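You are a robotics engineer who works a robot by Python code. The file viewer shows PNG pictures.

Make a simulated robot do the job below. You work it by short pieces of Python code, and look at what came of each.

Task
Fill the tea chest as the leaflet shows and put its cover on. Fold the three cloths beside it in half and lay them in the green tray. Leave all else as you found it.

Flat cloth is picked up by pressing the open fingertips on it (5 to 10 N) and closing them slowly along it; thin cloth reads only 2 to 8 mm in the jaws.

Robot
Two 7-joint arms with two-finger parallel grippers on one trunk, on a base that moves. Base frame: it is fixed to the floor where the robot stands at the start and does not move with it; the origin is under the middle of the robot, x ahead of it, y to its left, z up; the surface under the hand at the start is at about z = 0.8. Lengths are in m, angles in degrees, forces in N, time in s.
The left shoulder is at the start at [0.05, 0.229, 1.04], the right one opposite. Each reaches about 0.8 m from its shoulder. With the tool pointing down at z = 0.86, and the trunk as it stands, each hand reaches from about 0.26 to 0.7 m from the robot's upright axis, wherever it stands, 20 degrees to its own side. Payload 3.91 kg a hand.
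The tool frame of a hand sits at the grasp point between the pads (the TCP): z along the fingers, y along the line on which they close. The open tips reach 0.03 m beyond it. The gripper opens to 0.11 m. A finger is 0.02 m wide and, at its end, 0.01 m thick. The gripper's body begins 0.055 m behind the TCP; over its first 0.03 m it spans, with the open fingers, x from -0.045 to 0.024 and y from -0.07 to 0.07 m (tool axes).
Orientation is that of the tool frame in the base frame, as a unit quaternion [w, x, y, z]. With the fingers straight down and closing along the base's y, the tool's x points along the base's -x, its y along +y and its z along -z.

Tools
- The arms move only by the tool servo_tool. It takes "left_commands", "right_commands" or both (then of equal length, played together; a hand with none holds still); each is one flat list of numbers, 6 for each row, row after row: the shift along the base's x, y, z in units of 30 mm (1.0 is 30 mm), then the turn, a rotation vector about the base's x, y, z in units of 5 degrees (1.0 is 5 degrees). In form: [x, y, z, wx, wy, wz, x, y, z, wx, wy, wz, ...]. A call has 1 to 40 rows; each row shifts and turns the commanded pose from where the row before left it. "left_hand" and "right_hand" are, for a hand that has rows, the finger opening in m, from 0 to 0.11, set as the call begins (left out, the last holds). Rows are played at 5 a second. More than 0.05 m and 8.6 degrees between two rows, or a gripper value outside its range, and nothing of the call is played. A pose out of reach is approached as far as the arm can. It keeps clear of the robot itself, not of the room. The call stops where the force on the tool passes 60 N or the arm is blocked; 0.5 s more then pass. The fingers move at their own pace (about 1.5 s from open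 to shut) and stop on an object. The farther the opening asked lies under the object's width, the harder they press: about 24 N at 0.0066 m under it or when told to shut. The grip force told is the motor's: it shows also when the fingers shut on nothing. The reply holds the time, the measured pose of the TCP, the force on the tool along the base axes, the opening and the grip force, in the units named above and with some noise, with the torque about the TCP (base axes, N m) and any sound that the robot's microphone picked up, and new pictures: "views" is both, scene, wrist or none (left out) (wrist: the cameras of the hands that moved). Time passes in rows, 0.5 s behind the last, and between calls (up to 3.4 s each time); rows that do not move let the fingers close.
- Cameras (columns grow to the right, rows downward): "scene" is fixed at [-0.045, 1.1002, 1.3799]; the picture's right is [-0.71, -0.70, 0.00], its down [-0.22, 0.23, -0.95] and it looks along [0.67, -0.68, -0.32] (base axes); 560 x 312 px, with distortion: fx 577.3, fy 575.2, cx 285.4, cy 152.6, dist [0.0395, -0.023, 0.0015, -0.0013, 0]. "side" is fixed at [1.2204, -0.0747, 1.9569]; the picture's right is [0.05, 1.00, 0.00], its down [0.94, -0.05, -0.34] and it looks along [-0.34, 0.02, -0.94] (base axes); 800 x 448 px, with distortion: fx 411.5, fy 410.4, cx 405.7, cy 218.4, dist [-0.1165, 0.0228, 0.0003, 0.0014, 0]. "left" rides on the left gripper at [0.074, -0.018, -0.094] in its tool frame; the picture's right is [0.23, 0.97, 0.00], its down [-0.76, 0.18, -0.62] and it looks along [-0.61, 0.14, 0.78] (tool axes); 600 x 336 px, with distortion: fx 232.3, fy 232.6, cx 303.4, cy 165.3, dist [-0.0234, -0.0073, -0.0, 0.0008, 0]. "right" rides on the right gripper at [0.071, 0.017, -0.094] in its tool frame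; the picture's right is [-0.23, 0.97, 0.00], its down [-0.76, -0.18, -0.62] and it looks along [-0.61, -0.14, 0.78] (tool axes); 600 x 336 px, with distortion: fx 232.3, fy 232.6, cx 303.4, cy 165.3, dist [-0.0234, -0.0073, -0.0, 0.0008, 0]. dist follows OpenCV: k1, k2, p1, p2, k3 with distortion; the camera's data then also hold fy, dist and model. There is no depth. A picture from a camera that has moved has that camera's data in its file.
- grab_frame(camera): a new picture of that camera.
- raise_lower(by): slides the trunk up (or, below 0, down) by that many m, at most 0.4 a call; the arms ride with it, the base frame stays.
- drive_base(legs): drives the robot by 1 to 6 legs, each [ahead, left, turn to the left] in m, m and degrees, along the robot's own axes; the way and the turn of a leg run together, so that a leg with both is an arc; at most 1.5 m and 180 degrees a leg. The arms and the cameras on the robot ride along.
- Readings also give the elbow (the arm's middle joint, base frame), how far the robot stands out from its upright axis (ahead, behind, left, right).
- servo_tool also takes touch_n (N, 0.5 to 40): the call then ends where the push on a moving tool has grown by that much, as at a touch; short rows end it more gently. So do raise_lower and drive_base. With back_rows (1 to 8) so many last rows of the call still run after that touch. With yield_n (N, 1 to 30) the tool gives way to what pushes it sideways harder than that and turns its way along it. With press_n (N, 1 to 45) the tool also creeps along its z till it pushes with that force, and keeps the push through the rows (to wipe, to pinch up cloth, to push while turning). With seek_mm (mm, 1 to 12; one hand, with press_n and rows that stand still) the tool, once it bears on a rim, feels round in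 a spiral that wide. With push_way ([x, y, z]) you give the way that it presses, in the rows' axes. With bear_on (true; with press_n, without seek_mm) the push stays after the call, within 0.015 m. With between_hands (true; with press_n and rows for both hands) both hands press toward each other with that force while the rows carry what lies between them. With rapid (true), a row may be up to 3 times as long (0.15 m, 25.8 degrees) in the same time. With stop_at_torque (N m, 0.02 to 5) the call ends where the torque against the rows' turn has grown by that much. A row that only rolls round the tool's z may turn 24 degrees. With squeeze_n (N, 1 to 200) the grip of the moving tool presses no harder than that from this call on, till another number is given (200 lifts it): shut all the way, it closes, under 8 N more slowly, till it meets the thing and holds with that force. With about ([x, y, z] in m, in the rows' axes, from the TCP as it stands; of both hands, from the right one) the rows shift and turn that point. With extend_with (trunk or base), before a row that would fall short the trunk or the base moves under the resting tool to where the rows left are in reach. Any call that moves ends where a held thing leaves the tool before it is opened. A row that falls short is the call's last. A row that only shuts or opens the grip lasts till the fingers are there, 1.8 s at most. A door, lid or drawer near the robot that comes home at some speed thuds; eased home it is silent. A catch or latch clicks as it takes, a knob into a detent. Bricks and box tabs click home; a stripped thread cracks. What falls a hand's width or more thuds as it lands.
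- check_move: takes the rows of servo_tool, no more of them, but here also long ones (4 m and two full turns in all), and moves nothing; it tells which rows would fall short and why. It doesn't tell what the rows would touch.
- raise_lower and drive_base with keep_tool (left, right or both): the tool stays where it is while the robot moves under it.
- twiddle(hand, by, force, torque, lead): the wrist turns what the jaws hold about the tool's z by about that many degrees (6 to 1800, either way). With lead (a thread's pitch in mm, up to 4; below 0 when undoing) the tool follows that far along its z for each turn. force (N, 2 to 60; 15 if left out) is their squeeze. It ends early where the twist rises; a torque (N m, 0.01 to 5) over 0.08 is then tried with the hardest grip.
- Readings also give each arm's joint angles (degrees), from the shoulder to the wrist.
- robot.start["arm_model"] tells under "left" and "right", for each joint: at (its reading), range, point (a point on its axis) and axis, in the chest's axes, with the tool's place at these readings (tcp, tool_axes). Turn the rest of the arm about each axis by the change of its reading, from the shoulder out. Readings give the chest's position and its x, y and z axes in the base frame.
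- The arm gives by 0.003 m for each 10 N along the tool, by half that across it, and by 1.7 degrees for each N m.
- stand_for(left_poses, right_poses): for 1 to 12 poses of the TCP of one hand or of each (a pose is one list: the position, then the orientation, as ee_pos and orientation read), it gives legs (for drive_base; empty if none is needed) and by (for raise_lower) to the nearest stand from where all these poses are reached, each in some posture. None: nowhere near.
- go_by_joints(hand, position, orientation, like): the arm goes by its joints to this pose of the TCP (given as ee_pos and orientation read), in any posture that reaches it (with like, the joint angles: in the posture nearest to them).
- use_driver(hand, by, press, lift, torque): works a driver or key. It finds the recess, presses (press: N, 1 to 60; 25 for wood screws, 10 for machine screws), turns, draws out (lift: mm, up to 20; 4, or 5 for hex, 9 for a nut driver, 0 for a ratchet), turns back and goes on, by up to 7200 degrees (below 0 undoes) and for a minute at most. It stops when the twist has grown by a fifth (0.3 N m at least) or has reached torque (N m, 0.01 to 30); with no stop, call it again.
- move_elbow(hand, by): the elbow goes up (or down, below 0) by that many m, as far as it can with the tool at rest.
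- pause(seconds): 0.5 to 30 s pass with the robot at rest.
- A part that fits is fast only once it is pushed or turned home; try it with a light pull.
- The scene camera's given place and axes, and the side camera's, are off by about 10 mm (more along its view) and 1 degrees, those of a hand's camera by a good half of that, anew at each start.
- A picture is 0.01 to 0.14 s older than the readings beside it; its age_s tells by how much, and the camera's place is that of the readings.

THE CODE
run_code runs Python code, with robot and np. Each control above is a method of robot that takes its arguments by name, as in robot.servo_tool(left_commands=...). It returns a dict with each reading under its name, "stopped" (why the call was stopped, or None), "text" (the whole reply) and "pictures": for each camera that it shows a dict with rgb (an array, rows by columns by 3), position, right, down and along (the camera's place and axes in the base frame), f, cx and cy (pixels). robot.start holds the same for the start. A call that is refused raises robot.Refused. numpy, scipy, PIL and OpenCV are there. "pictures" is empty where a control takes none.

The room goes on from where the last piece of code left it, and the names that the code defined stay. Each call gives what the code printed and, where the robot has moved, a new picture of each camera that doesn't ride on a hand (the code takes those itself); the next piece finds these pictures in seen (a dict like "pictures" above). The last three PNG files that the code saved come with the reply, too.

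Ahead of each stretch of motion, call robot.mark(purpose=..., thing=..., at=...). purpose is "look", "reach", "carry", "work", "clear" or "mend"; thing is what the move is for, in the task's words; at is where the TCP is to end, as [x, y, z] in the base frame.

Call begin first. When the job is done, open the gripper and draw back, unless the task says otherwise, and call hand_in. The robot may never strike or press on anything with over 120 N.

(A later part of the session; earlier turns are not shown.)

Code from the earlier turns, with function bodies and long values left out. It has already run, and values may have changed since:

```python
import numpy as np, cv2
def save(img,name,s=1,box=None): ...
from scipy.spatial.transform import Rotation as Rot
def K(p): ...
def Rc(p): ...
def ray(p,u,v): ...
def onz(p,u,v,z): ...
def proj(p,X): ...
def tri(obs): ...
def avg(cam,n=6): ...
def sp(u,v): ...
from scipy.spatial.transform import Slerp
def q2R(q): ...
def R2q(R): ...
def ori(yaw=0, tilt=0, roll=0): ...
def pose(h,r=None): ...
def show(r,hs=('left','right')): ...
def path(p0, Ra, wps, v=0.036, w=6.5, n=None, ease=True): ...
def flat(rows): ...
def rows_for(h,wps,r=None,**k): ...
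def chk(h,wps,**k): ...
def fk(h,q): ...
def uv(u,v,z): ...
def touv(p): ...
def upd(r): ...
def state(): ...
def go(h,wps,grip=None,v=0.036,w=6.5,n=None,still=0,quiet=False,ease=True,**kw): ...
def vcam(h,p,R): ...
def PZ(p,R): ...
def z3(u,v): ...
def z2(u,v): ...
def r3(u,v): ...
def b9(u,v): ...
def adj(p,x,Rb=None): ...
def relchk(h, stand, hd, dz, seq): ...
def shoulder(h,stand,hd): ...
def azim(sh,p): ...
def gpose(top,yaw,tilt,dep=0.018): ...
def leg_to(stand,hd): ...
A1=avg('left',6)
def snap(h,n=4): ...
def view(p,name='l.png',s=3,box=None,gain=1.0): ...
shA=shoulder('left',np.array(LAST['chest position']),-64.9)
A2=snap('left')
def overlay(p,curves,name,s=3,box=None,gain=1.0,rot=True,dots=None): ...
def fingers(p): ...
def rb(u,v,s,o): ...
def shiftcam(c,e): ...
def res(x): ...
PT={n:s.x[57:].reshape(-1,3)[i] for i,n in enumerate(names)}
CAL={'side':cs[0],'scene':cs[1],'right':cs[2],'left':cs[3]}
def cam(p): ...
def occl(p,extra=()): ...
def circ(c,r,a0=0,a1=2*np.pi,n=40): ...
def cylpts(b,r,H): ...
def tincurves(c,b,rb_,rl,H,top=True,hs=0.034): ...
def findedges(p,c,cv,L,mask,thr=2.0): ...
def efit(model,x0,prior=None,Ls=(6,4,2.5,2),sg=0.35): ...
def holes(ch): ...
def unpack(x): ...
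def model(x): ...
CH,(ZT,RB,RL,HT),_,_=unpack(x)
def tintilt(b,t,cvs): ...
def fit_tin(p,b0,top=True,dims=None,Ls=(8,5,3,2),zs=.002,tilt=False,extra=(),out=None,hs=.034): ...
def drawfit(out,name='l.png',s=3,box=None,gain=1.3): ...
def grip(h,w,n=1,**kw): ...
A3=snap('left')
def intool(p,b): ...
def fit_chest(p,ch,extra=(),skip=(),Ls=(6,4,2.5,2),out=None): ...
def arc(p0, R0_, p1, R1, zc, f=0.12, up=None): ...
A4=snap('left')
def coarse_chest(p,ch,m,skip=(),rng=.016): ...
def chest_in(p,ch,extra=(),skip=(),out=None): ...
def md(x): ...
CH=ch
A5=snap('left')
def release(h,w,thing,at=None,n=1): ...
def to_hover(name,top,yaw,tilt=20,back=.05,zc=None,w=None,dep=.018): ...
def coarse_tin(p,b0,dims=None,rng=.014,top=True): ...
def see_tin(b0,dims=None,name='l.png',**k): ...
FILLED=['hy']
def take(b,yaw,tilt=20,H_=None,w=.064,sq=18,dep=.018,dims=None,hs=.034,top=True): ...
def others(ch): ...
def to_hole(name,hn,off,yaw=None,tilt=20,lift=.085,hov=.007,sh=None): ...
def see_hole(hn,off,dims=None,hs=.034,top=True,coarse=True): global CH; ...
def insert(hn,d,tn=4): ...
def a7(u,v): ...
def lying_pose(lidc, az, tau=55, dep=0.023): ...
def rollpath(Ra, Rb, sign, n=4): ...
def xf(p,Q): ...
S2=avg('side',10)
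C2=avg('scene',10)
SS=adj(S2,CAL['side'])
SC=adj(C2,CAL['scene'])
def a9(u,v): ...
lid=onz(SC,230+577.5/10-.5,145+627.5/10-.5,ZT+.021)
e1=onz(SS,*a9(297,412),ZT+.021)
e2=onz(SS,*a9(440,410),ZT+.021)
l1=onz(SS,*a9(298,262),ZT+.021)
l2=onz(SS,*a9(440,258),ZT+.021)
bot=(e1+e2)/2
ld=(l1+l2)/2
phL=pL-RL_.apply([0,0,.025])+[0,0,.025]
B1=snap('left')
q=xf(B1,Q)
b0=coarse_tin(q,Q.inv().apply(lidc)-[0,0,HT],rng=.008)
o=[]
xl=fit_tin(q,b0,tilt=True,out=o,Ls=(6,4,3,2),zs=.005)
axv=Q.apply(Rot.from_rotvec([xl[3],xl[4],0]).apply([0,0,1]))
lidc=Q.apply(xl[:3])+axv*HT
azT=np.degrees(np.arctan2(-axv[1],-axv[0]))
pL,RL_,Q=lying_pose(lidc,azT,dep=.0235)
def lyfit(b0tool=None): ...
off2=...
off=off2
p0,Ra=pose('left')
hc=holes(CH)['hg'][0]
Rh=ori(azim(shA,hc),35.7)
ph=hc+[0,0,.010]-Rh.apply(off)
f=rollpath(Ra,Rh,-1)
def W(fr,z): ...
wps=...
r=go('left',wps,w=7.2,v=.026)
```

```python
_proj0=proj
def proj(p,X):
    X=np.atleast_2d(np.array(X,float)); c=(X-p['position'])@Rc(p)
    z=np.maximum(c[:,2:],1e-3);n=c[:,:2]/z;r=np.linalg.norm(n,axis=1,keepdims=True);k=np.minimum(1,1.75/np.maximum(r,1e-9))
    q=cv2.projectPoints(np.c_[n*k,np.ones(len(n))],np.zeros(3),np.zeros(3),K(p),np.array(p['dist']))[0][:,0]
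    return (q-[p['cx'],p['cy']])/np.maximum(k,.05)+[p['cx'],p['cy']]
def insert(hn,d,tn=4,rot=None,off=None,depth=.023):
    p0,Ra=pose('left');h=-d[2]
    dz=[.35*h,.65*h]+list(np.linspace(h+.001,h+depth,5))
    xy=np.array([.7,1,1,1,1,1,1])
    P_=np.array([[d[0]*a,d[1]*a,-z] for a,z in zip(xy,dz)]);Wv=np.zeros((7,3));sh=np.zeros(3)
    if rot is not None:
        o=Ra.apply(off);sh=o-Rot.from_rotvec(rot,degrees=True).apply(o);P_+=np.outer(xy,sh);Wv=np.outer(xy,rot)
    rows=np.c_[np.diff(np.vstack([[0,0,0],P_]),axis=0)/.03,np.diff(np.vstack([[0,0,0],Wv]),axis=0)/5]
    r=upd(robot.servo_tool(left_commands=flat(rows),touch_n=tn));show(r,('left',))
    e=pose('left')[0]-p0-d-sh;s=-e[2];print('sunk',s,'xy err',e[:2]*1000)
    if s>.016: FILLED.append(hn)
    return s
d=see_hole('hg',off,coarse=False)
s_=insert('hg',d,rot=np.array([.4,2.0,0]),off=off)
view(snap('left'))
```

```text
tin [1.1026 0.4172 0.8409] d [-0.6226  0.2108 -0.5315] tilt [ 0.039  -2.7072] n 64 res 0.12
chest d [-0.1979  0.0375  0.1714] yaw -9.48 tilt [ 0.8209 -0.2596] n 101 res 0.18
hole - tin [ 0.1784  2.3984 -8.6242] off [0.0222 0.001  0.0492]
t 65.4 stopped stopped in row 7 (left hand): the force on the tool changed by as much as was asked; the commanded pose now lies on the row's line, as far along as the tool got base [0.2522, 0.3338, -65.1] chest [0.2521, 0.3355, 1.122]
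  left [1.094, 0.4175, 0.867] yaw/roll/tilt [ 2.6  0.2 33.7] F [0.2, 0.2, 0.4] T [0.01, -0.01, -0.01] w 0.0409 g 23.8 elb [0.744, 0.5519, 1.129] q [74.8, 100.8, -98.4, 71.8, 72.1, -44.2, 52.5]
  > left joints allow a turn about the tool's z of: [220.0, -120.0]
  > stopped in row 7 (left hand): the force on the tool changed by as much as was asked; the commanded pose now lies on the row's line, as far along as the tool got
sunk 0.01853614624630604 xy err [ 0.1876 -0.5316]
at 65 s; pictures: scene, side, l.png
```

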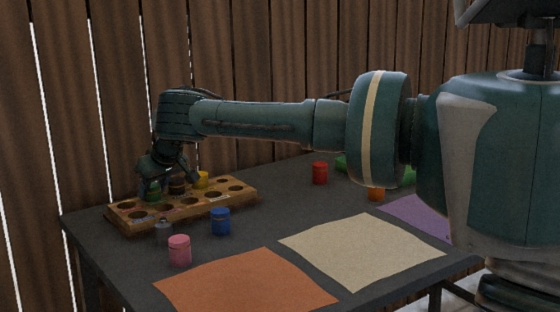

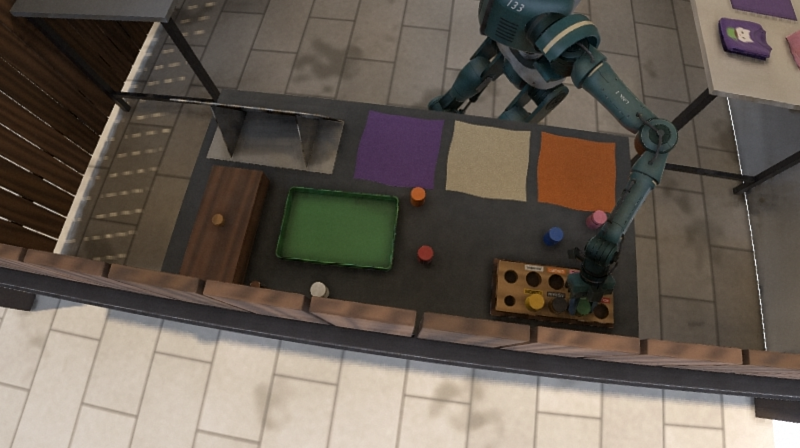

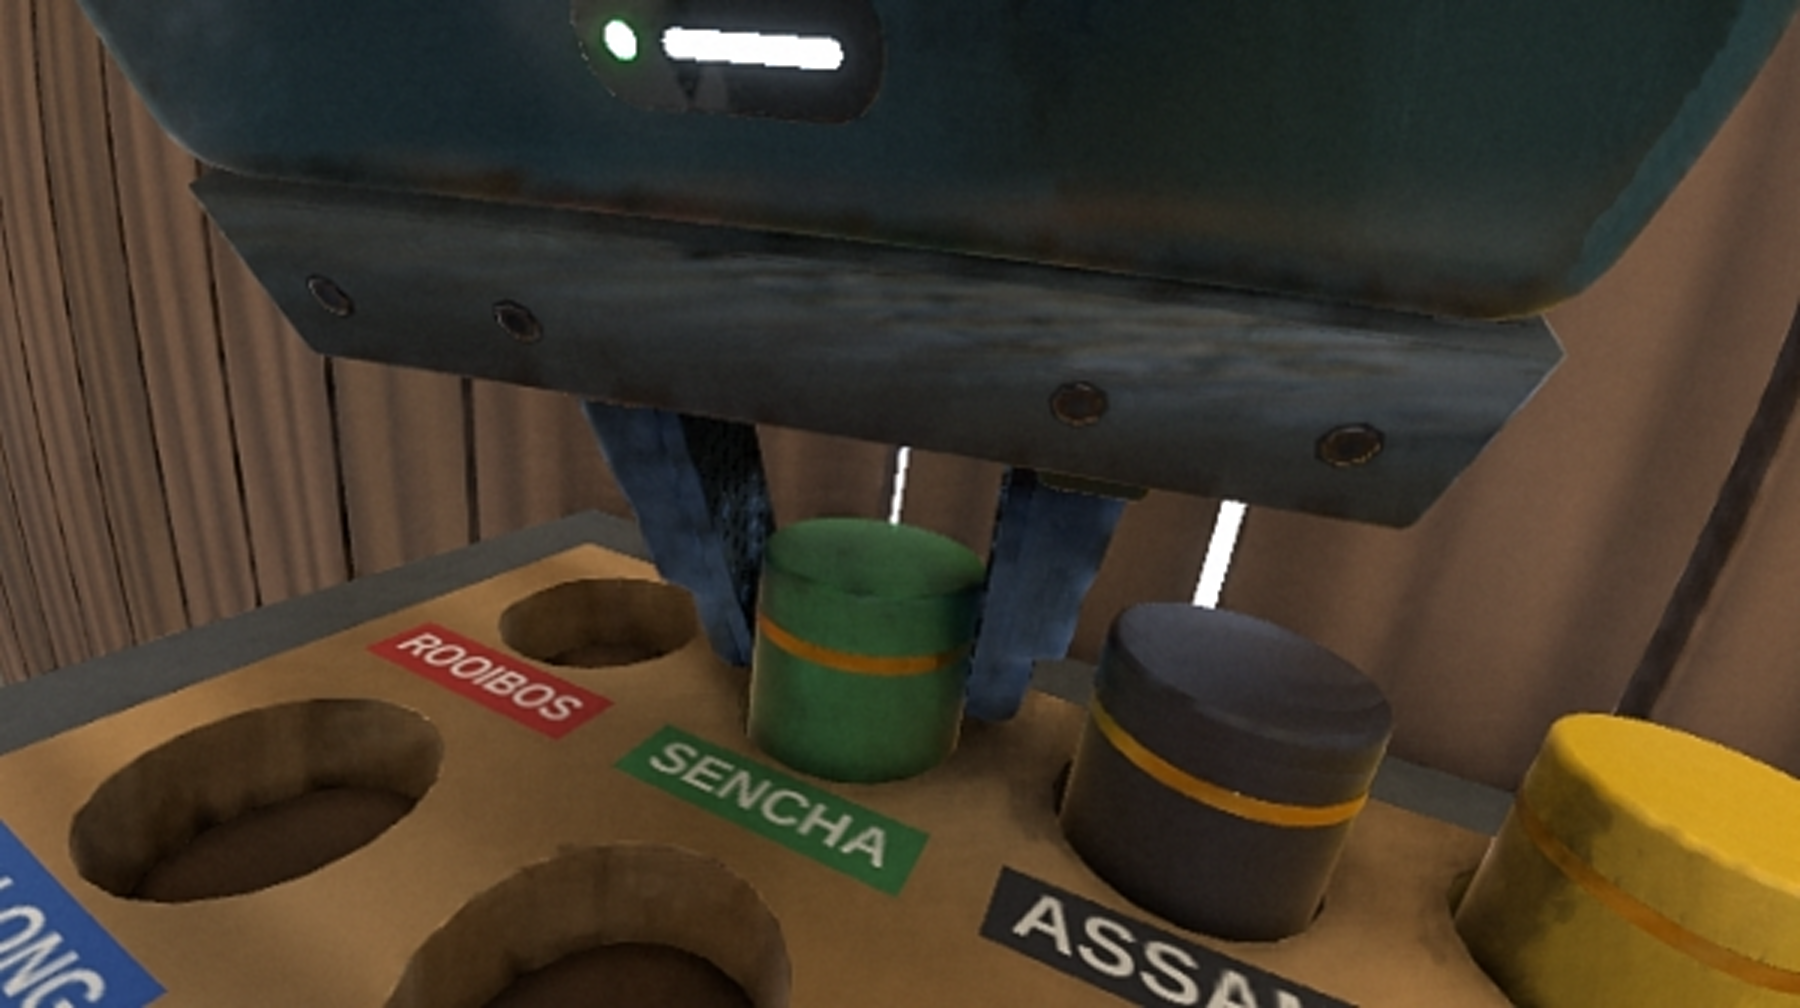

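```python
release('left',.053,'green tea tin')
top=np.array([.933,.004,.8465]);yawR=azim(shA,top)
to_hover('red tea tin',top,yawR,tilt=24,zc=.93,dep=.023,back=.055)
b,pic=see_tin(np.r_[top[:2],ZT])
```

```text
t 66.0 stopped None base [0.2522, 0.3338, -65.1] chest [0.2521, 0.3355, 1.122]
  left [1.094, 0.4175, 0.8669] yaw/roll/tilt [ 2.6  0.2 33.7] F [0.2, 0.2, -0.3] T [-0.01, 0.0, -0.01] w 0.0528 g 0.1 elb [0.744, 0.5519, 1.129] q [74.8, 100.8, -98.4, 71.9, 72.1, -44.2, 52.5]
  > left joints allow a turn about the tool's z of: [220.0, -120.0]
t 69.5 stopped None base [0.2522, 0.3338, -65.1] chest [0.2521, 0.3353, 1.1218]
  left [0.9104, 0.0224, 0.9004] yaw/roll/tilt [-40.1   0.2  24. ] F [0.2, 0.2, -0.2] T [-0.03, 0.02, -0.01] w 0.0528 g 0.1 elb [0.7899, 0.3661, 1.0949] q [78.8, 64.2, -82.9, 81.5, 68.6, -68.9, 45.6]
  > left joints allow a turn about the tool's z of: [220.0, -130.0]
coarse [ 2. -1.  0.]
tin [0.9357 0.0023 0.7947] d [ 0.6826 -0.7045 -0.0404] tilt [ 0.0007 -0.0005] n 84 res 0.12
at 70 s; pictures: scene, side, l.png
```

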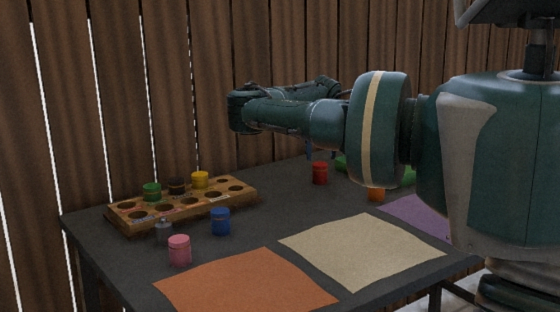

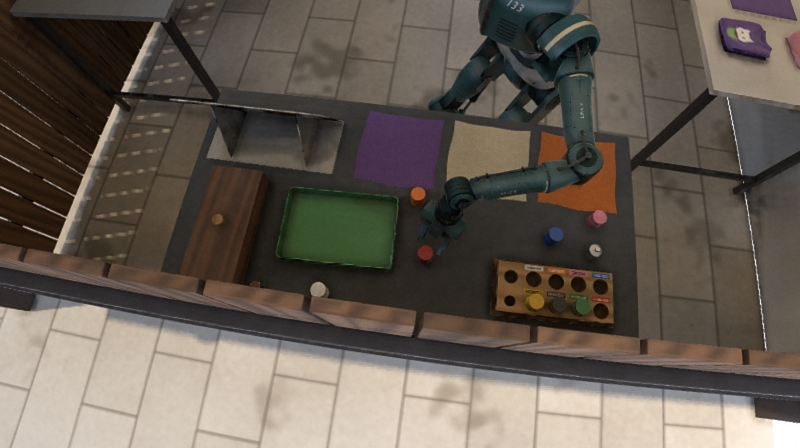

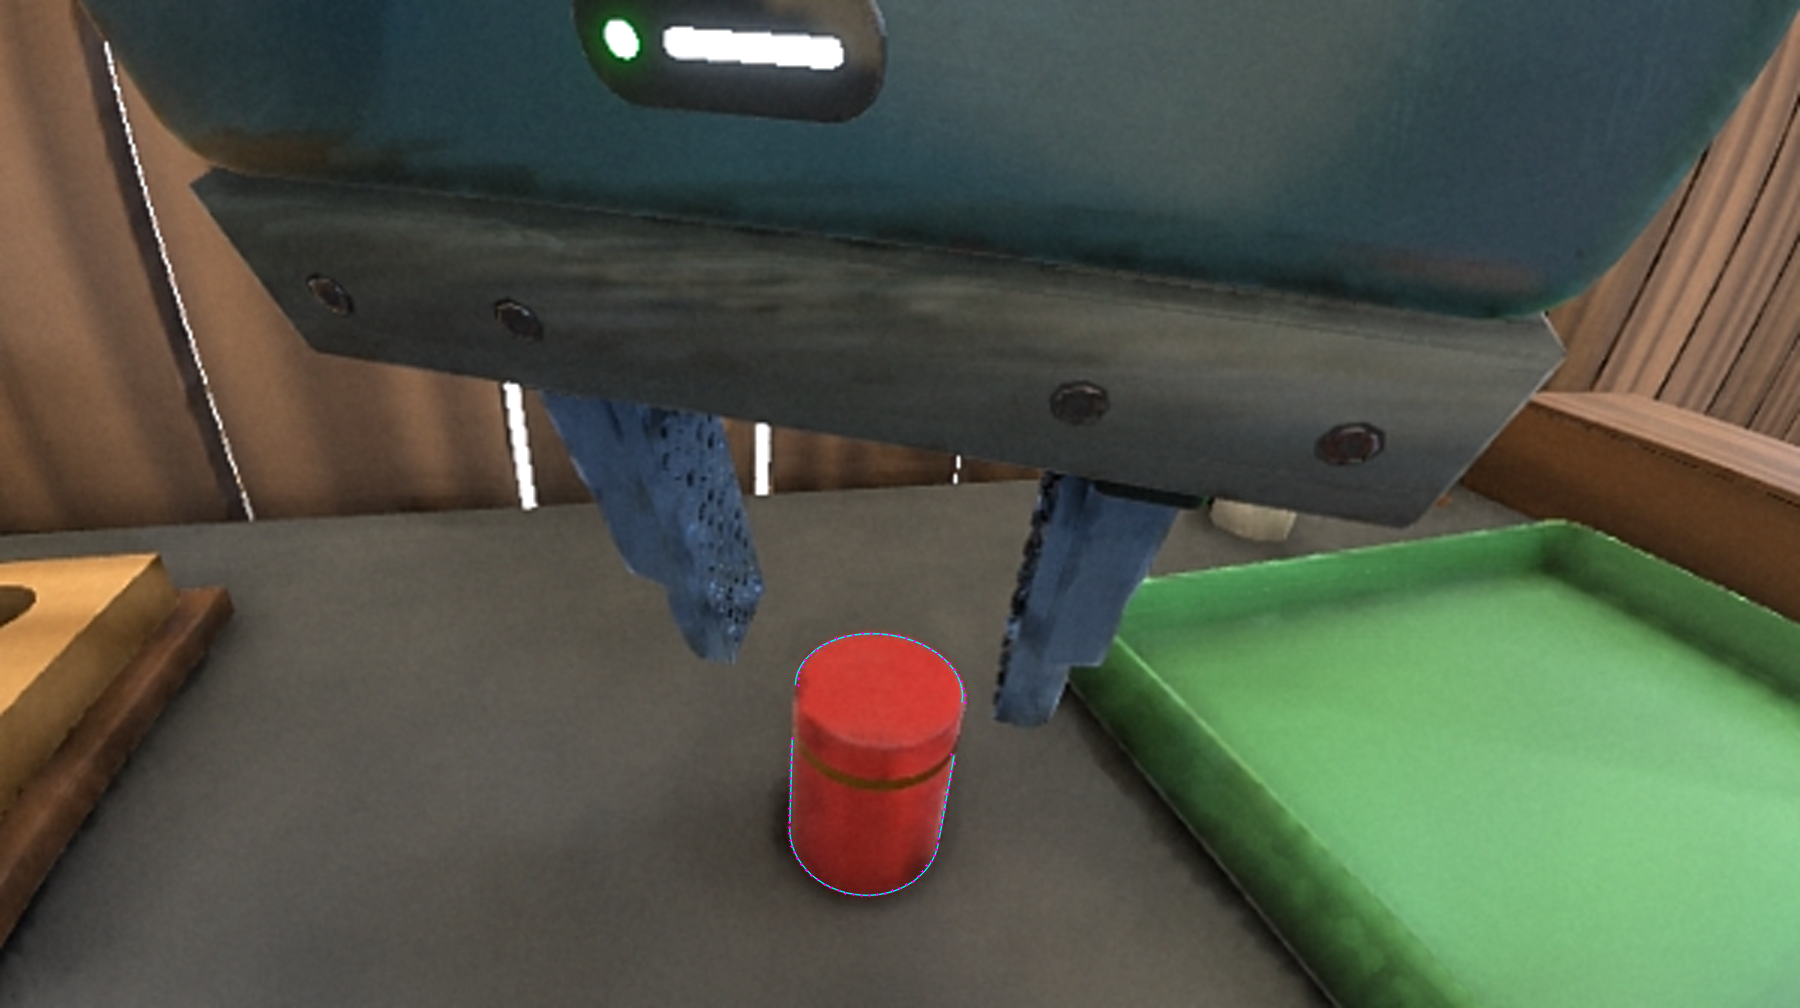

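```python
def to_hole(name,hn,off,yaw=None,tilt=20,lift=.082,hov=.007,sh=None,v=.028):
    hc=holes(CH)[hn][0];Rh=ori(azim(shA if sh is None else sh,hc) if yaw is None else yaw,tilt)
    ph=hc+[0,0,hov]-Rh.apply(off);p0,Ra=pose('left')
    robot.mark(purpose='carry',thing=name,at=(ph-[0,0,hov+.0185]).tolist())
    zc=max(p0[2]+lift,ph[2]+.04);d=(ph-p0)*[1,1,0];sl=Slerp([0,1],Rot.concatenate([Ra,Rh]))
    def W(f,z): q=p0+d*f;q[2]=z;return q
    L=np.linalg.norm(d)
    wps=[(W(.02,p0[2]+(zc-p0[2])*.7),sl(.03)),(W(.25,zc),sl(.3)),(W(1-.03/L,zc),sl(.93)),(W(1-.003/L,zc-.014),sl(1.)),(ph,Rh)]
    return go('left',wps,v=v)
off=take(b,yawR,tilt=24,sq=200,dep=.023)
r=to_hole('red tea tin','hr',off,tilt=24)
if not r['stopped']: d=see_hole('hr',off)
```

```text
t 72.0 stopped None base [0.2522, 0.3338, -65.1] chest [0.2521, 0.3355, 1.1218]
  left [0.9295, 0.0073, 0.8513] yaw/roll/tilt [-40.3   0.2  24. ] F [0.3, 0.0, 0.0] T [0.01, 0.04, 0.0] w 0.0407 g 24.1 elb [0.784, 0.3411, 1.0749] q [74.0, 58.9, -83.3, 71.1, 68.2, -62.1, 42.1]
  > left joints allow a turn about the tool's z of: [210.0, -130.0]
tin [0.9357 0.0032 0.7954] d [0.0258 0.9444 0.6176] tilt [-0.2399 -0.6998] n 63 res 0.06
bottom in tool [0.0161 0.0007 0.0541]
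t 77.0 stopped None base [0.2522, 0.3338, -65.1] chest [0.2525, 0.3356, 1.1211]
  left [1.1068, 0.4814, 0.894] yaw/roll/tilt [ 8.5 -0.2 24.3] F [0.3, 0.1, -0.6] T [0.0, 0.04, -0.01] w 0.0407 g 24.0 elb [0.746, 0.5489, 1.1291] q [75.4, 100.2, -92.8, 56.0, 88.8, -56.1, 33.2]
  > left joints allow a turn about the tool's z of: [200.0, -140.0]
tin [1.114  0.483  0.8384] d [-0.2424 -0.0251  0.3453] tilt [ 0.3986 -1.101 ] n 62 res 0.09
coarse [-2.  2.  2.]
chest d [ 0.869  -1.302  -0.5829] yaw -9.52 tilt [0.1408 0.0832] n 30 res 0.13
hole - tin [-1.7123  0.2356 -5.531 ] off [0.0161 0.0007 0.0537]
at 77 s; pictures: scene, side, l.png
```

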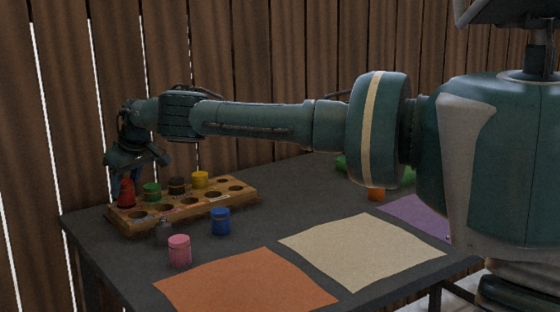

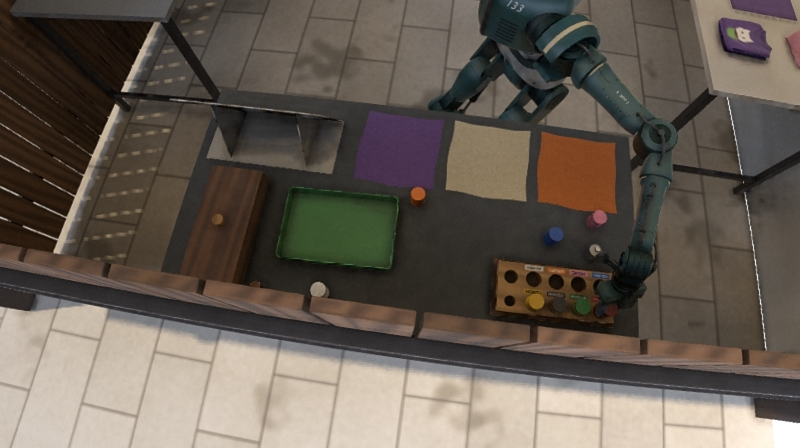

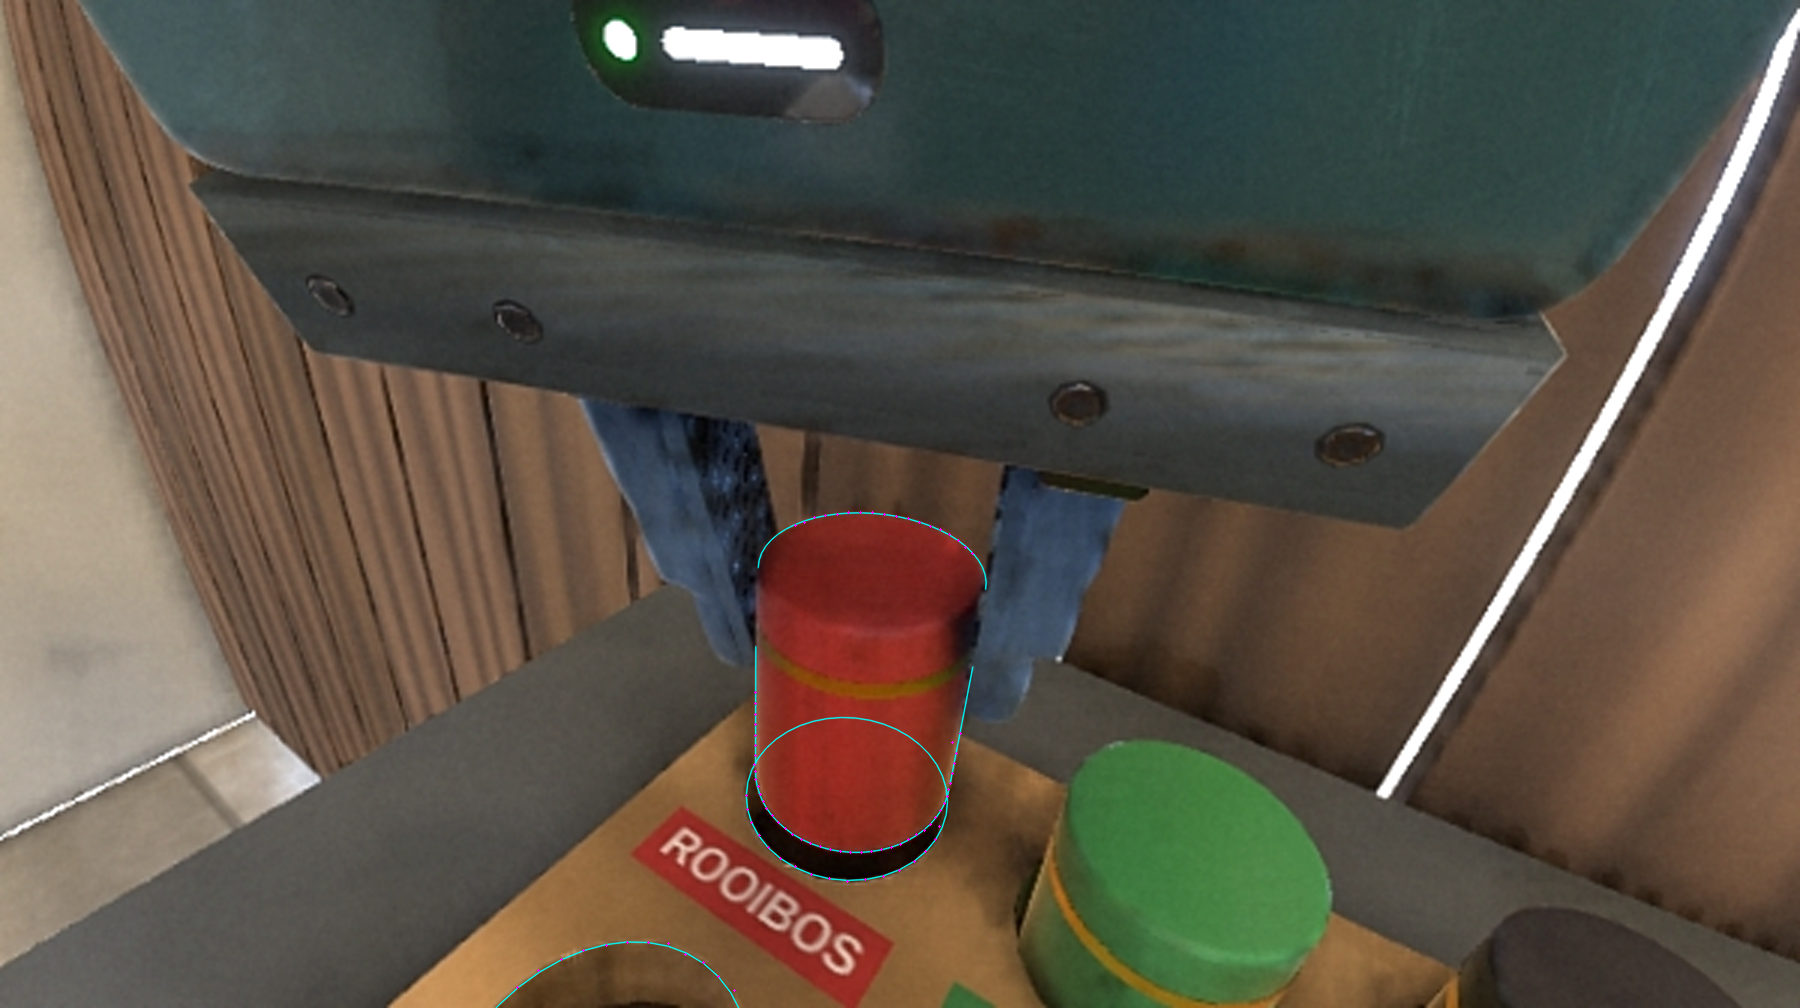

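```python
def chuv(ch):
    u=np.array([np.cos(ch['yaw']),np.sin(ch['yaw']),0]);return u,np.array([-u[1],u[0],0])
def chloc(p,pix,dz,extra=()):
    ch,H=fit_chest(p,coarse_chest(p,CH0,occl(p,extra)),extra=extra,Ls=(4,3,2,2))
    u,v=chuv(ch);n=np.cross(H['hr']-H['hb'],H['hr']-H['ht']);n/=np.linalg.norm(n)*np.sign(n[2]);c=cam(p)
    v=(H['hr']-H['ht']);v/=np.linalg.norm(v);u=np.cross(v,n)
    for a,z in zip(pix,dz):
        d=ray(c,*r3(*a));q=c['position']+d*((ch['c']+n*z-c['position'])@n)/(d@n)-ch['c'];print('  ',a,np.array([q@u,q@v,q@n]))
CH0=dict(CH);CH0['c']=np.array([1.059,.359,.828])
print('A4');chloc(A4,[(185,554),(1225,787),(1275,1005),(5,651)],[0]*4,[cylpts(A4['tcp']+A4['R'].apply([.015,.0006,.0595]),RB,HT)])
print('A1');chloc(A1,[(389,539),(474,688),(511,707),(415,543)],[0,0,-.0185,-.0185])
print('A2');chloc(A2,[(497,535),(536,589),(534,606),(506,574)],[0,-.0185,-.0325,-.0185])
view(A2,'a.png',8,(90,120,210,230),1.6)
view(A3,'b.png',8,(60,100,200,200),1.6)
```

```text
A4
chest d [ 0.2794 -0.1733 -1.2395] yaw -9.51 tilt [ 0.5005 -0.3848] n 227 res 0.19
   (185, 554) [0.0633 0.1626 0.    ]
   (1225, 787) [ 0.0633 -0.1633 -0.    ]
   (1275, 1005) [ 0.0108 -0.1632  0.    ]
   (5, 651) [0.013  0.1653 0.    ]
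A1
chest d [ 1.1753 -0.2071 -1.1044] yaw -9.68 tilt [-0.1441  0.1307] n 277 res 0.07
   (389, 539) [ 0.0627 -0.1634  0.    ]
   (474, 688) [-0.0809 -0.1646 -0.    ]
   (511, 707) [-0.093  -0.1733 -0.0185]
   (415, 543) [ 0.0681 -0.1729 -0.0185]
A2
chest d [ 7.1867  1.9653 -3.2471] yaw -9.65 tilt [ 0.2028 -0.0697] n 218 res 0.09
   (497, 535) [-0.0787 -0.1647  0.    ]
   (536, 589) [-0.0905 -0.1764 -0.0185]
   (534, 606) [-0.0825 -0.1726 -0.0325]
   (506, 574) [-0.0783 -0.1644 -0.0185]
at 77 s; pictures: a.png, b.png
```

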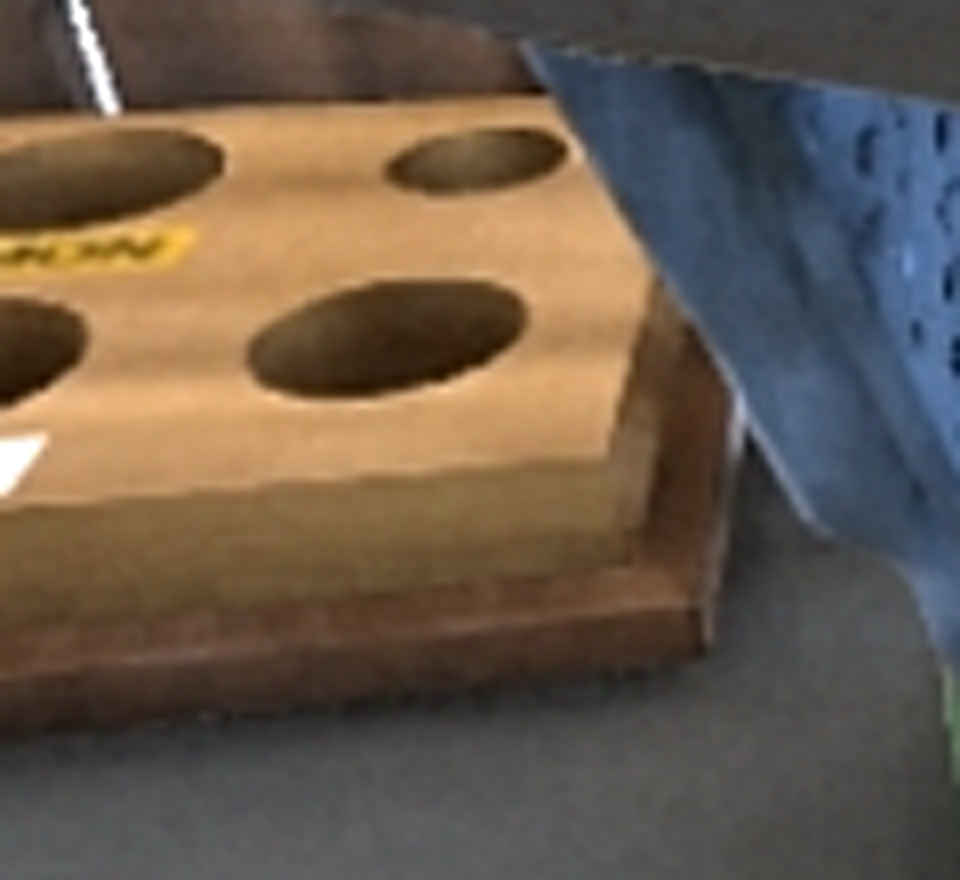

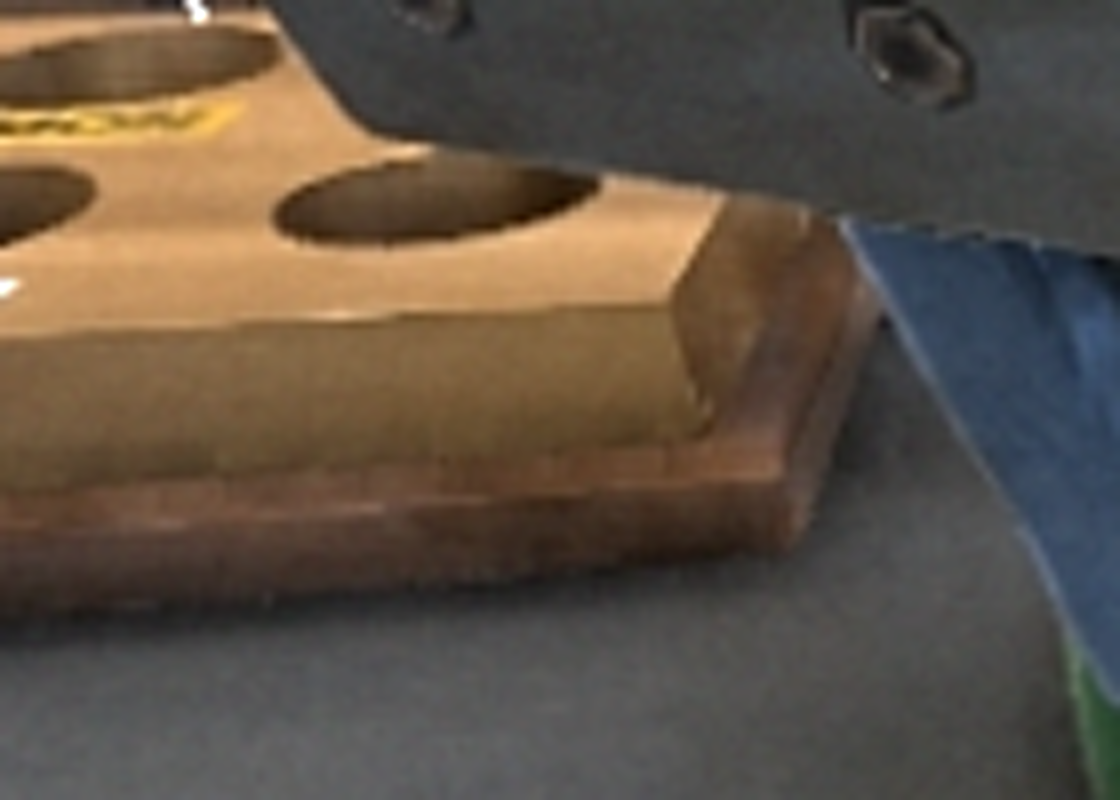

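```python
def seg(a,b,n): return np.array(a)+np.outer(np.linspace(.03,.97,n),np.array(b)-np.array(a))
def outline(ch,o=None):
    u,v=chuv(ch);u0,u1,v0,v1=ch['ol'] if o is None else o;c=ch['c']
    return [seg(c+u*u1+v*v0,c+u*u1+v*v1,50),seg(c+u*u0+v*v0,c+u*u0+v*v1,50),seg(c+u*u0+v*v0,c+u*u1+v*v0,25),seg(c+u*u0+v*v1,c+u*u1+v*v1,25)]
tc=lambda p:[cylpts(p['tcp']+p['R'].apply([.015,.0006,.0595]),RB,HT)]
views=[(A1,[]),(A2,[]),(A4,tc(A4)),(A5,tc(A5))];init=[]
for p,ex in views:
    ch,H=fit_chest(p,coarse_chest(p,CH0,occl(p,ex)),extra=ex,Ls=(4,3,2,2));init+=list(ch['c'])+[ch['yaw'],0,0]
mks=[occl(p,ex) for p,ex in views];cams_=[cam(p) for p,ex in views]
def model(x):
    o=[]
    for i,(p,ex) in enumerate(views):
        y=x[8+6*i:14+6*i];ch=dict(CH0);ch['c']=y[:3];ch['yaw']=y[3];ch['pu'],ch['r'],ch['ri'],ch['rt']=x[4:8];R=Rot.from_rotvec([y[4],y[5],0])
        for cv in [circ(hc,r) for hc,r in holes(ch).values()]+outline(ch,x[:4]): o.append((p,cams_[i],y[:3]+R.apply(cv-y[:3]),mks[i]))
    return o
x,F,s_=efit(model,np.r_[-.079,.0633,-.1635,.1635,CH['pu'],CH['r'],CH['ri'],CH['rt'],init],Ls=(3,2,2));print(x[:8]*1000,np.median(abs(s_.fun))*.35)
CH['ol']=x[:4];CH['pu'],CH['r'],CH['ri'],CH['rt']=x[4:8]
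def fit_chest(p,ch,extra=(),skip=(),Ls=(6,4,2.5,2),out=None):
    c=cam(p);m=occl(p,extra);c0=ch['c']
    def mk(x):
        d=dict(ch);d['c']=x[:3];d['yaw']=x[3];return d
    def model(x):
        R=Rot.from_rotvec([x[4],x[5],0]);k=mk(x)
        return [(p,c,x[:3]+R.apply(cv-x[:3]),m) for cv in [circ(hc,r) for n,(hc,r) in holes(k).items() if n not in skip]+outline(k)]
    x,F,s=efit(model,np.r_[c0,ch['yaw'],0,0],lambda x:np.r_[(x[:3]-c0)/.005,(x[3]-ch['yaw'])/.01,x[4:]/.005],Ls=Ls)
    R=Rot.from_rotvec([x[4],x[5],0])
    H={n:x[:3]+R.apply(hc-x[:3]) for n,(hc,r) in holes(mk(x)).items()}
    print('chest',x[:3],'d',(x[:3]-c0)*1000,'yaw',np.degrees(x[3]).round(2),'tilt',np.degrees(x[4:]),'n',sum(f[2].sum() for f in F),'res',round(np.median(abs(s.fun))*.35,2))
    if out is not None: out+=list(zip(model(x),F))
    k=mk(x);k['tilt']=x[4:]
    return k,H
d=see_hole('hr',off,coarse=False)
```

```text
chest d [ 1.1753 -0.2071 -1.1044] yaw -9.68 tilt [-0.1441  0.1307] n 277 res 0.07
chest d [ 7.1867  1.9653 -3.2471] yaw -9.65 tilt [ 0.2028 -0.0697] n 218 res 0.09
chest d [ 0.2794 -0.1733 -1.2395] yaw -9.51 tilt [ 0.5005 -0.3848] n 227 res 0.19
chest d [ 0.3846 -0.1217 -1.3938] yaw -9.49 tilt [ 0.5442 -0.3917] n 226 res 0.19
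[ -75.6221   63.9235 -163.6418  163.8126   67.8424   22.2164   19.1602
   15.2811] 0.10586684697968868
tin [1.114  0.483  0.8384] d [-0.2507 -0.0206  0.3515] tilt [ 0.4621 -1.0527] n 62 res 0.08
chest [1.0588 0.3633 0.8298] d [ 0.9224  0.4494 -2.8483] yaw -9.48 tilt [ 0.7314 -0.1772] n 50 res 0.1
hole - tin [-0.6762  0.6737 -6.8963] off [0.0161 0.0007 0.0537]
at 77 s; pictures: l.png
```

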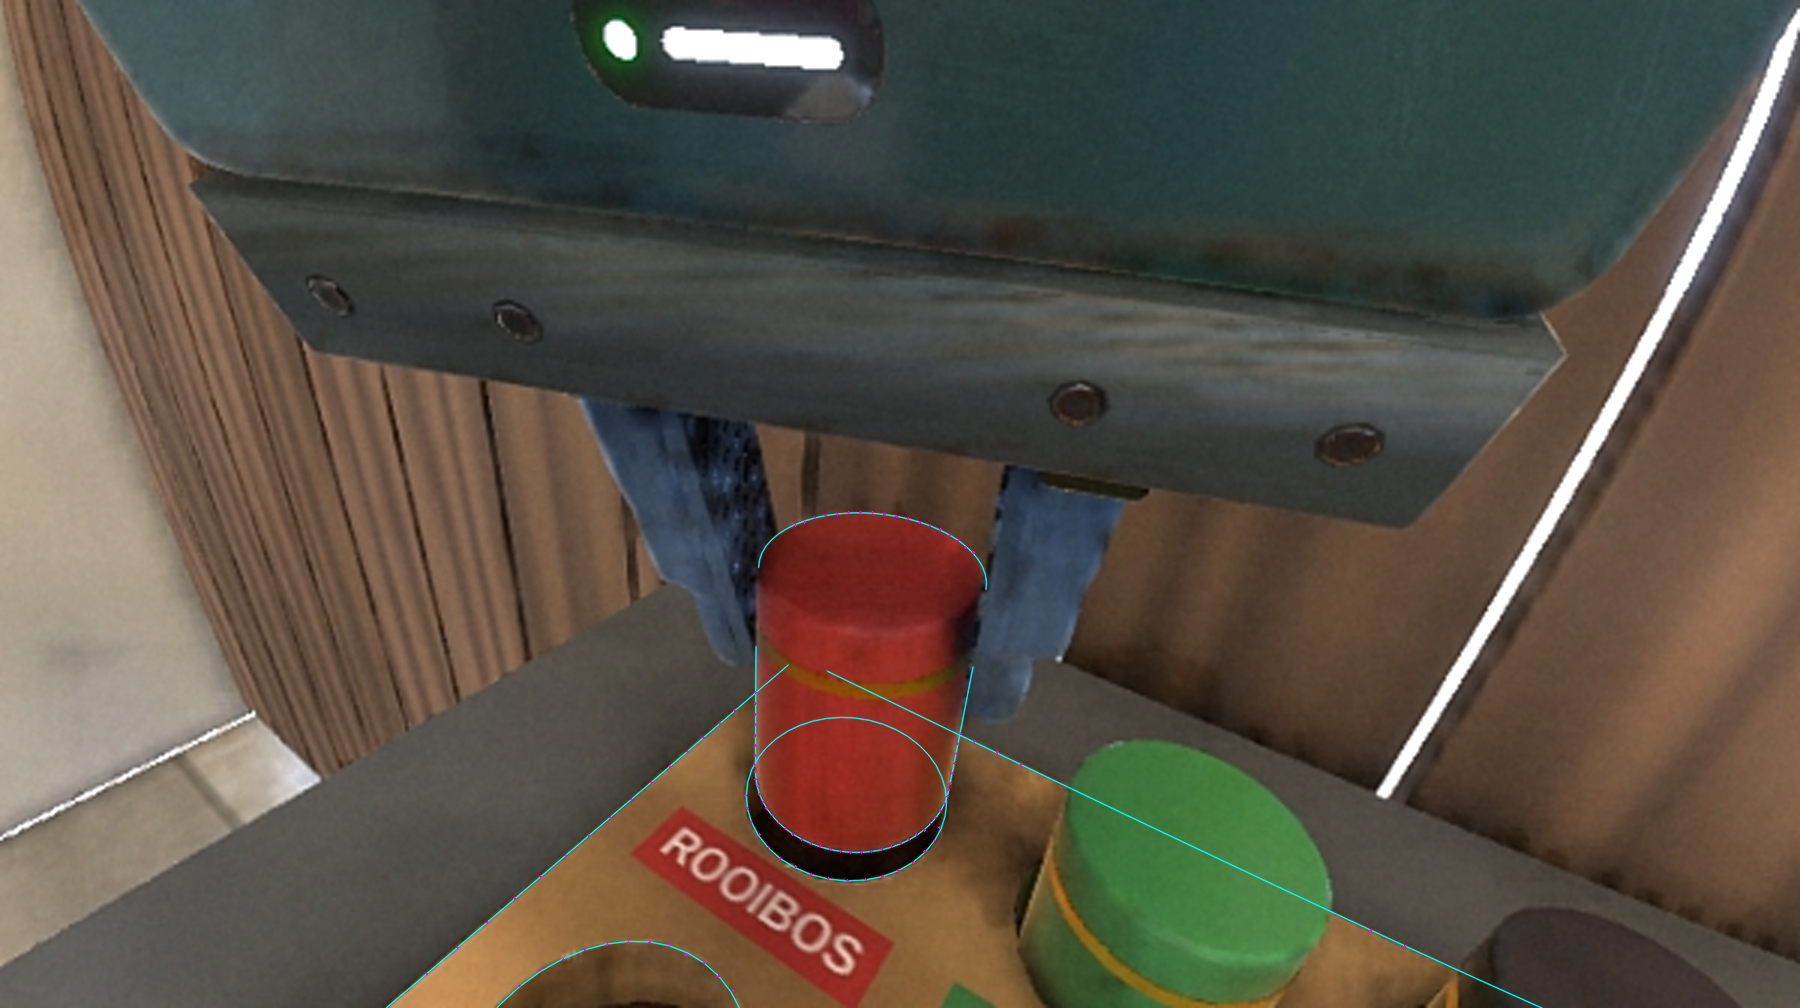

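```python
s_=insert('hr',d)
if s_>.016:
    release('left',.053,'red tea tin')
    top=np.array([.8935,.3755,.8475]);yawB=-8
    p,R=gpose(top,yawB,15,.023)
    to_hover('blue tea tin',top,yawB,tilt=15,zc=.925,dep=.023,back=.055)
    b,pic=see_tin(np.r_[top[:2],ZT+.001])
```

```text
t 79.2 stopped stopped in row 7 (left hand): the force on the tool changed by as much as was asked; the commanded pose now lies on the row's line, as far along as the tool got base [0.2522, 0.3338, -65.1] chest [0.2522, 0.3355, 1.121]
  left [1.1059, 0.4814, 0.8697] yaw/roll/tilt [ 8.4 -0.3 24.4] F [0.0, -0.1, 0.4] T [0.0, 0.01, -0.01] w 0.0407 g 23.4 elb [0.749, 0.5441, 1.1271] q [73.6, 99.0, -97.0, 55.1, 92.3, -51.4, 33.5]
  > left joints allow a turn about the tool's z of: [200.0, -140.0]
  > stopped in row 7 (left hand): the force on the tool changed by as much as was asked; the commanded pose now lies on the row's line, as far along as the tool got
sunk 0.01740367759240624 xy err [-0.2238 -0.6737]
t 79.8 stopped None base [0.2522, 0.3338, -65.1] chest [0.2524, 0.3356, 1.1211]
  left [1.106, 0.4813, 0.8697] yaw/roll/tilt [ 8.4 -0.2 24.3] F [0.3, 0.1, -0.1] T [0.0, 0.03, 0.0] w 0.0526 g 0.1 elb [0.749, 0.5441, 1.1271] q [73.6, 98.9, -97.0, 55.2, 92.3, -51.4, 33.5]
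  > left joints allow a turn about the tool's z of: [200.0, -140.0]
t 82.4 stopped None base [0.2522, 0.3338, -65.1] chest [0.2521, 0.3354, 1.1229]
  left [0.874, 0.3782, 0.9062] yaw/roll/tilt [-7.9 -0.1 15. ] F [0.3, 0.2, -0.3] T [-0.03, 0.03, 0.0] w 0.0526 g 0.1 elb [0.669, 0.631, 1.164] q [74.1, 121.9, -88.3, 118.6, 78.7, -67.0, 57.9]
  > left joints allow a turn about the tool's z of: [230.0, -110.0]
coarse [1. 4. 0.]
tin [0.8942 0.3793 0.7969] d [-0.3269 -0.1513  1.1288] tilt [0.0009 0.    ] n 84 res 0.16
at 82 s; pictures: scene, side, l.png
```

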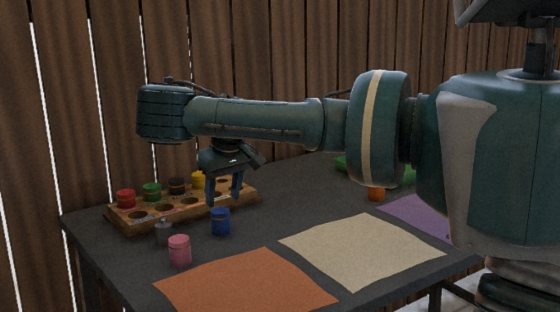

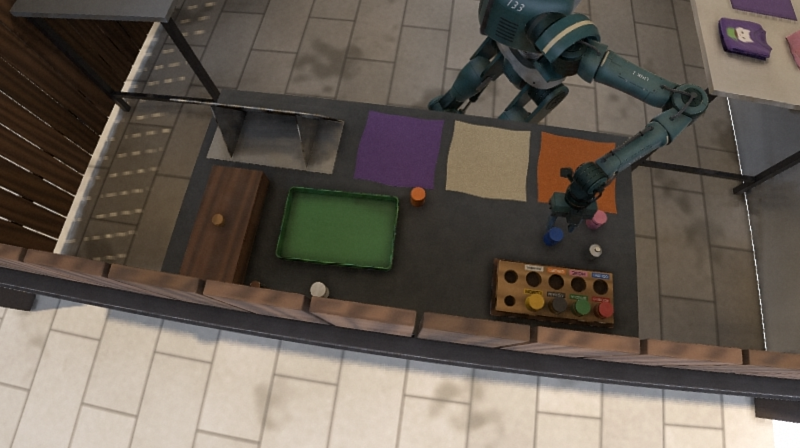

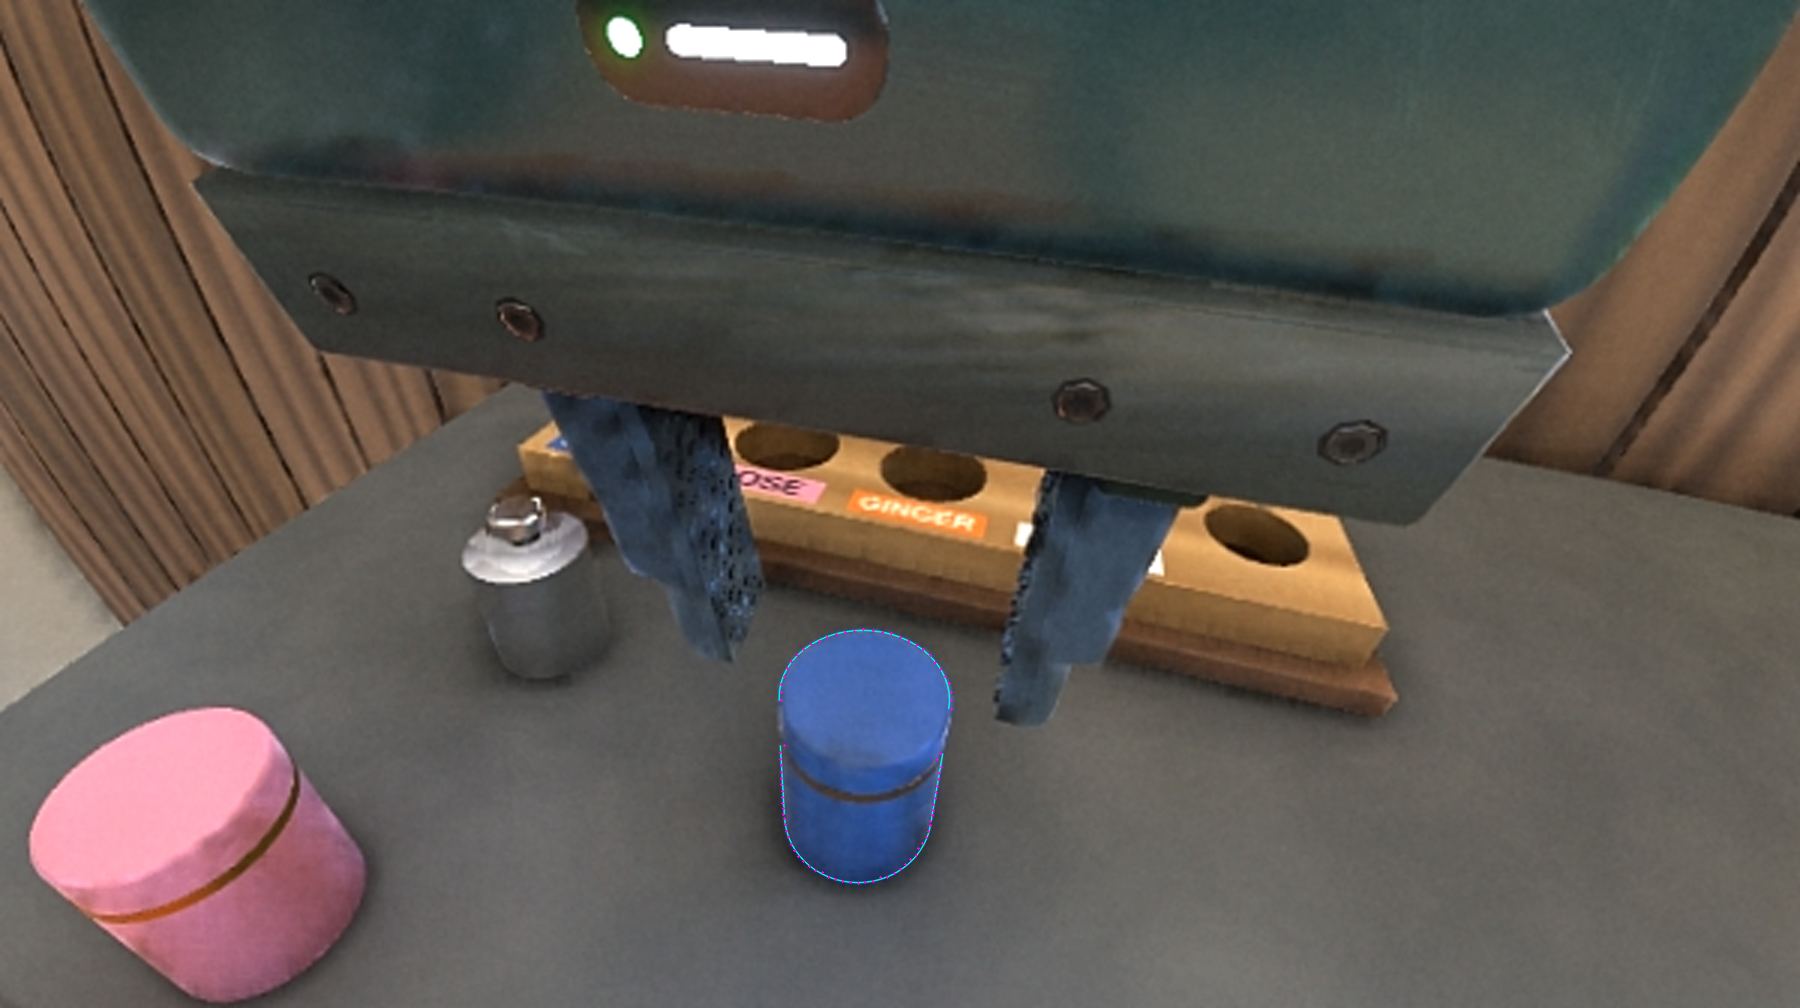

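```python
picB=pic
pk=fit_tin(picB,coarse_tin(picB,np.r_[PT['pink'][:2]+[.001,.006],ZT+.002]),Ls=(3,2,2))[:3]
off=take(b,yawB,tilt=15,sq=200,dep=.023)
r=to_hole('blue tea tin','hb',off,tilt=15,yaw=2,lift=.07)
if not r['stopped']: d=see_hole('hb',off)
```

```text
tin [0.8469 0.521  0.7988] d [-0.3616 -1.103   1.9909] tilt [-0.0002 -0.0005] n 78 res 0.13
t 85.0 stopped None base [0.2522, 0.3338, -65.1] chest [0.2521, 0.3354, 1.1228]
  left [0.8906, 0.3803, 0.8545] yaw/roll/tilt [-7.8  0.3 14.6] F [0.1, -0.1, -0.2] T [0.0, 0.01, 0.01] w 0.0409 g 24.5 elb [0.6888, 0.6149, 1.16] q [71.7, 117.0, -96.0, 112.6, 75.3, -58.1, 58.8]
  > left joints allow a turn about the tool's z of: [230.0, -110.0]
tin [0.8935 0.3808 0.798 ] d [-0.6721  1.4867  1.108 ] tilt [ 0.2983 -0.1596] n 62 res 0.09
bottom in tool [0.0115 0.0006 0.0554]
t 87.8 stopped None base [0.2522, 0.3338, -65.1] chest [0.2523, 0.3355, 1.1205]
  left [1.0435, 0.4942, 0.894] yaw/roll/tilt [ 1.9 -0.1 15.2] F [0.1, 0.0, -0.6] T [0.0, 0.01, 0.01] w 0.0409 g 24.0 elb [0.7161, 0.5891, 1.142] q [74.7, 109.7, -91.8, 68.9, 93.9, -63.1, 27.3]
  > left joints allow a turn about the tool's z of: [200.0, -140.0]
tin [1.0468 0.4948 0.8374] d [-0.0278  0.0163 -0.162 ] tilt [-0.0213 -0.4595] n 62 res 0.09
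coarse [ 0. -2.  0.]
chest [1.0586 0.3623 0.8298] d [-0.189   1.0431 -0.0548] yaw -9.5 tilt [ 0.654  -0.3036] n 85 res 0.13
hole - tin [-0.5593 -0.8776 -6.1617] off [0.0116 0.0006 0.0555]
at 88 s; pictures: scene, side, l.png
```

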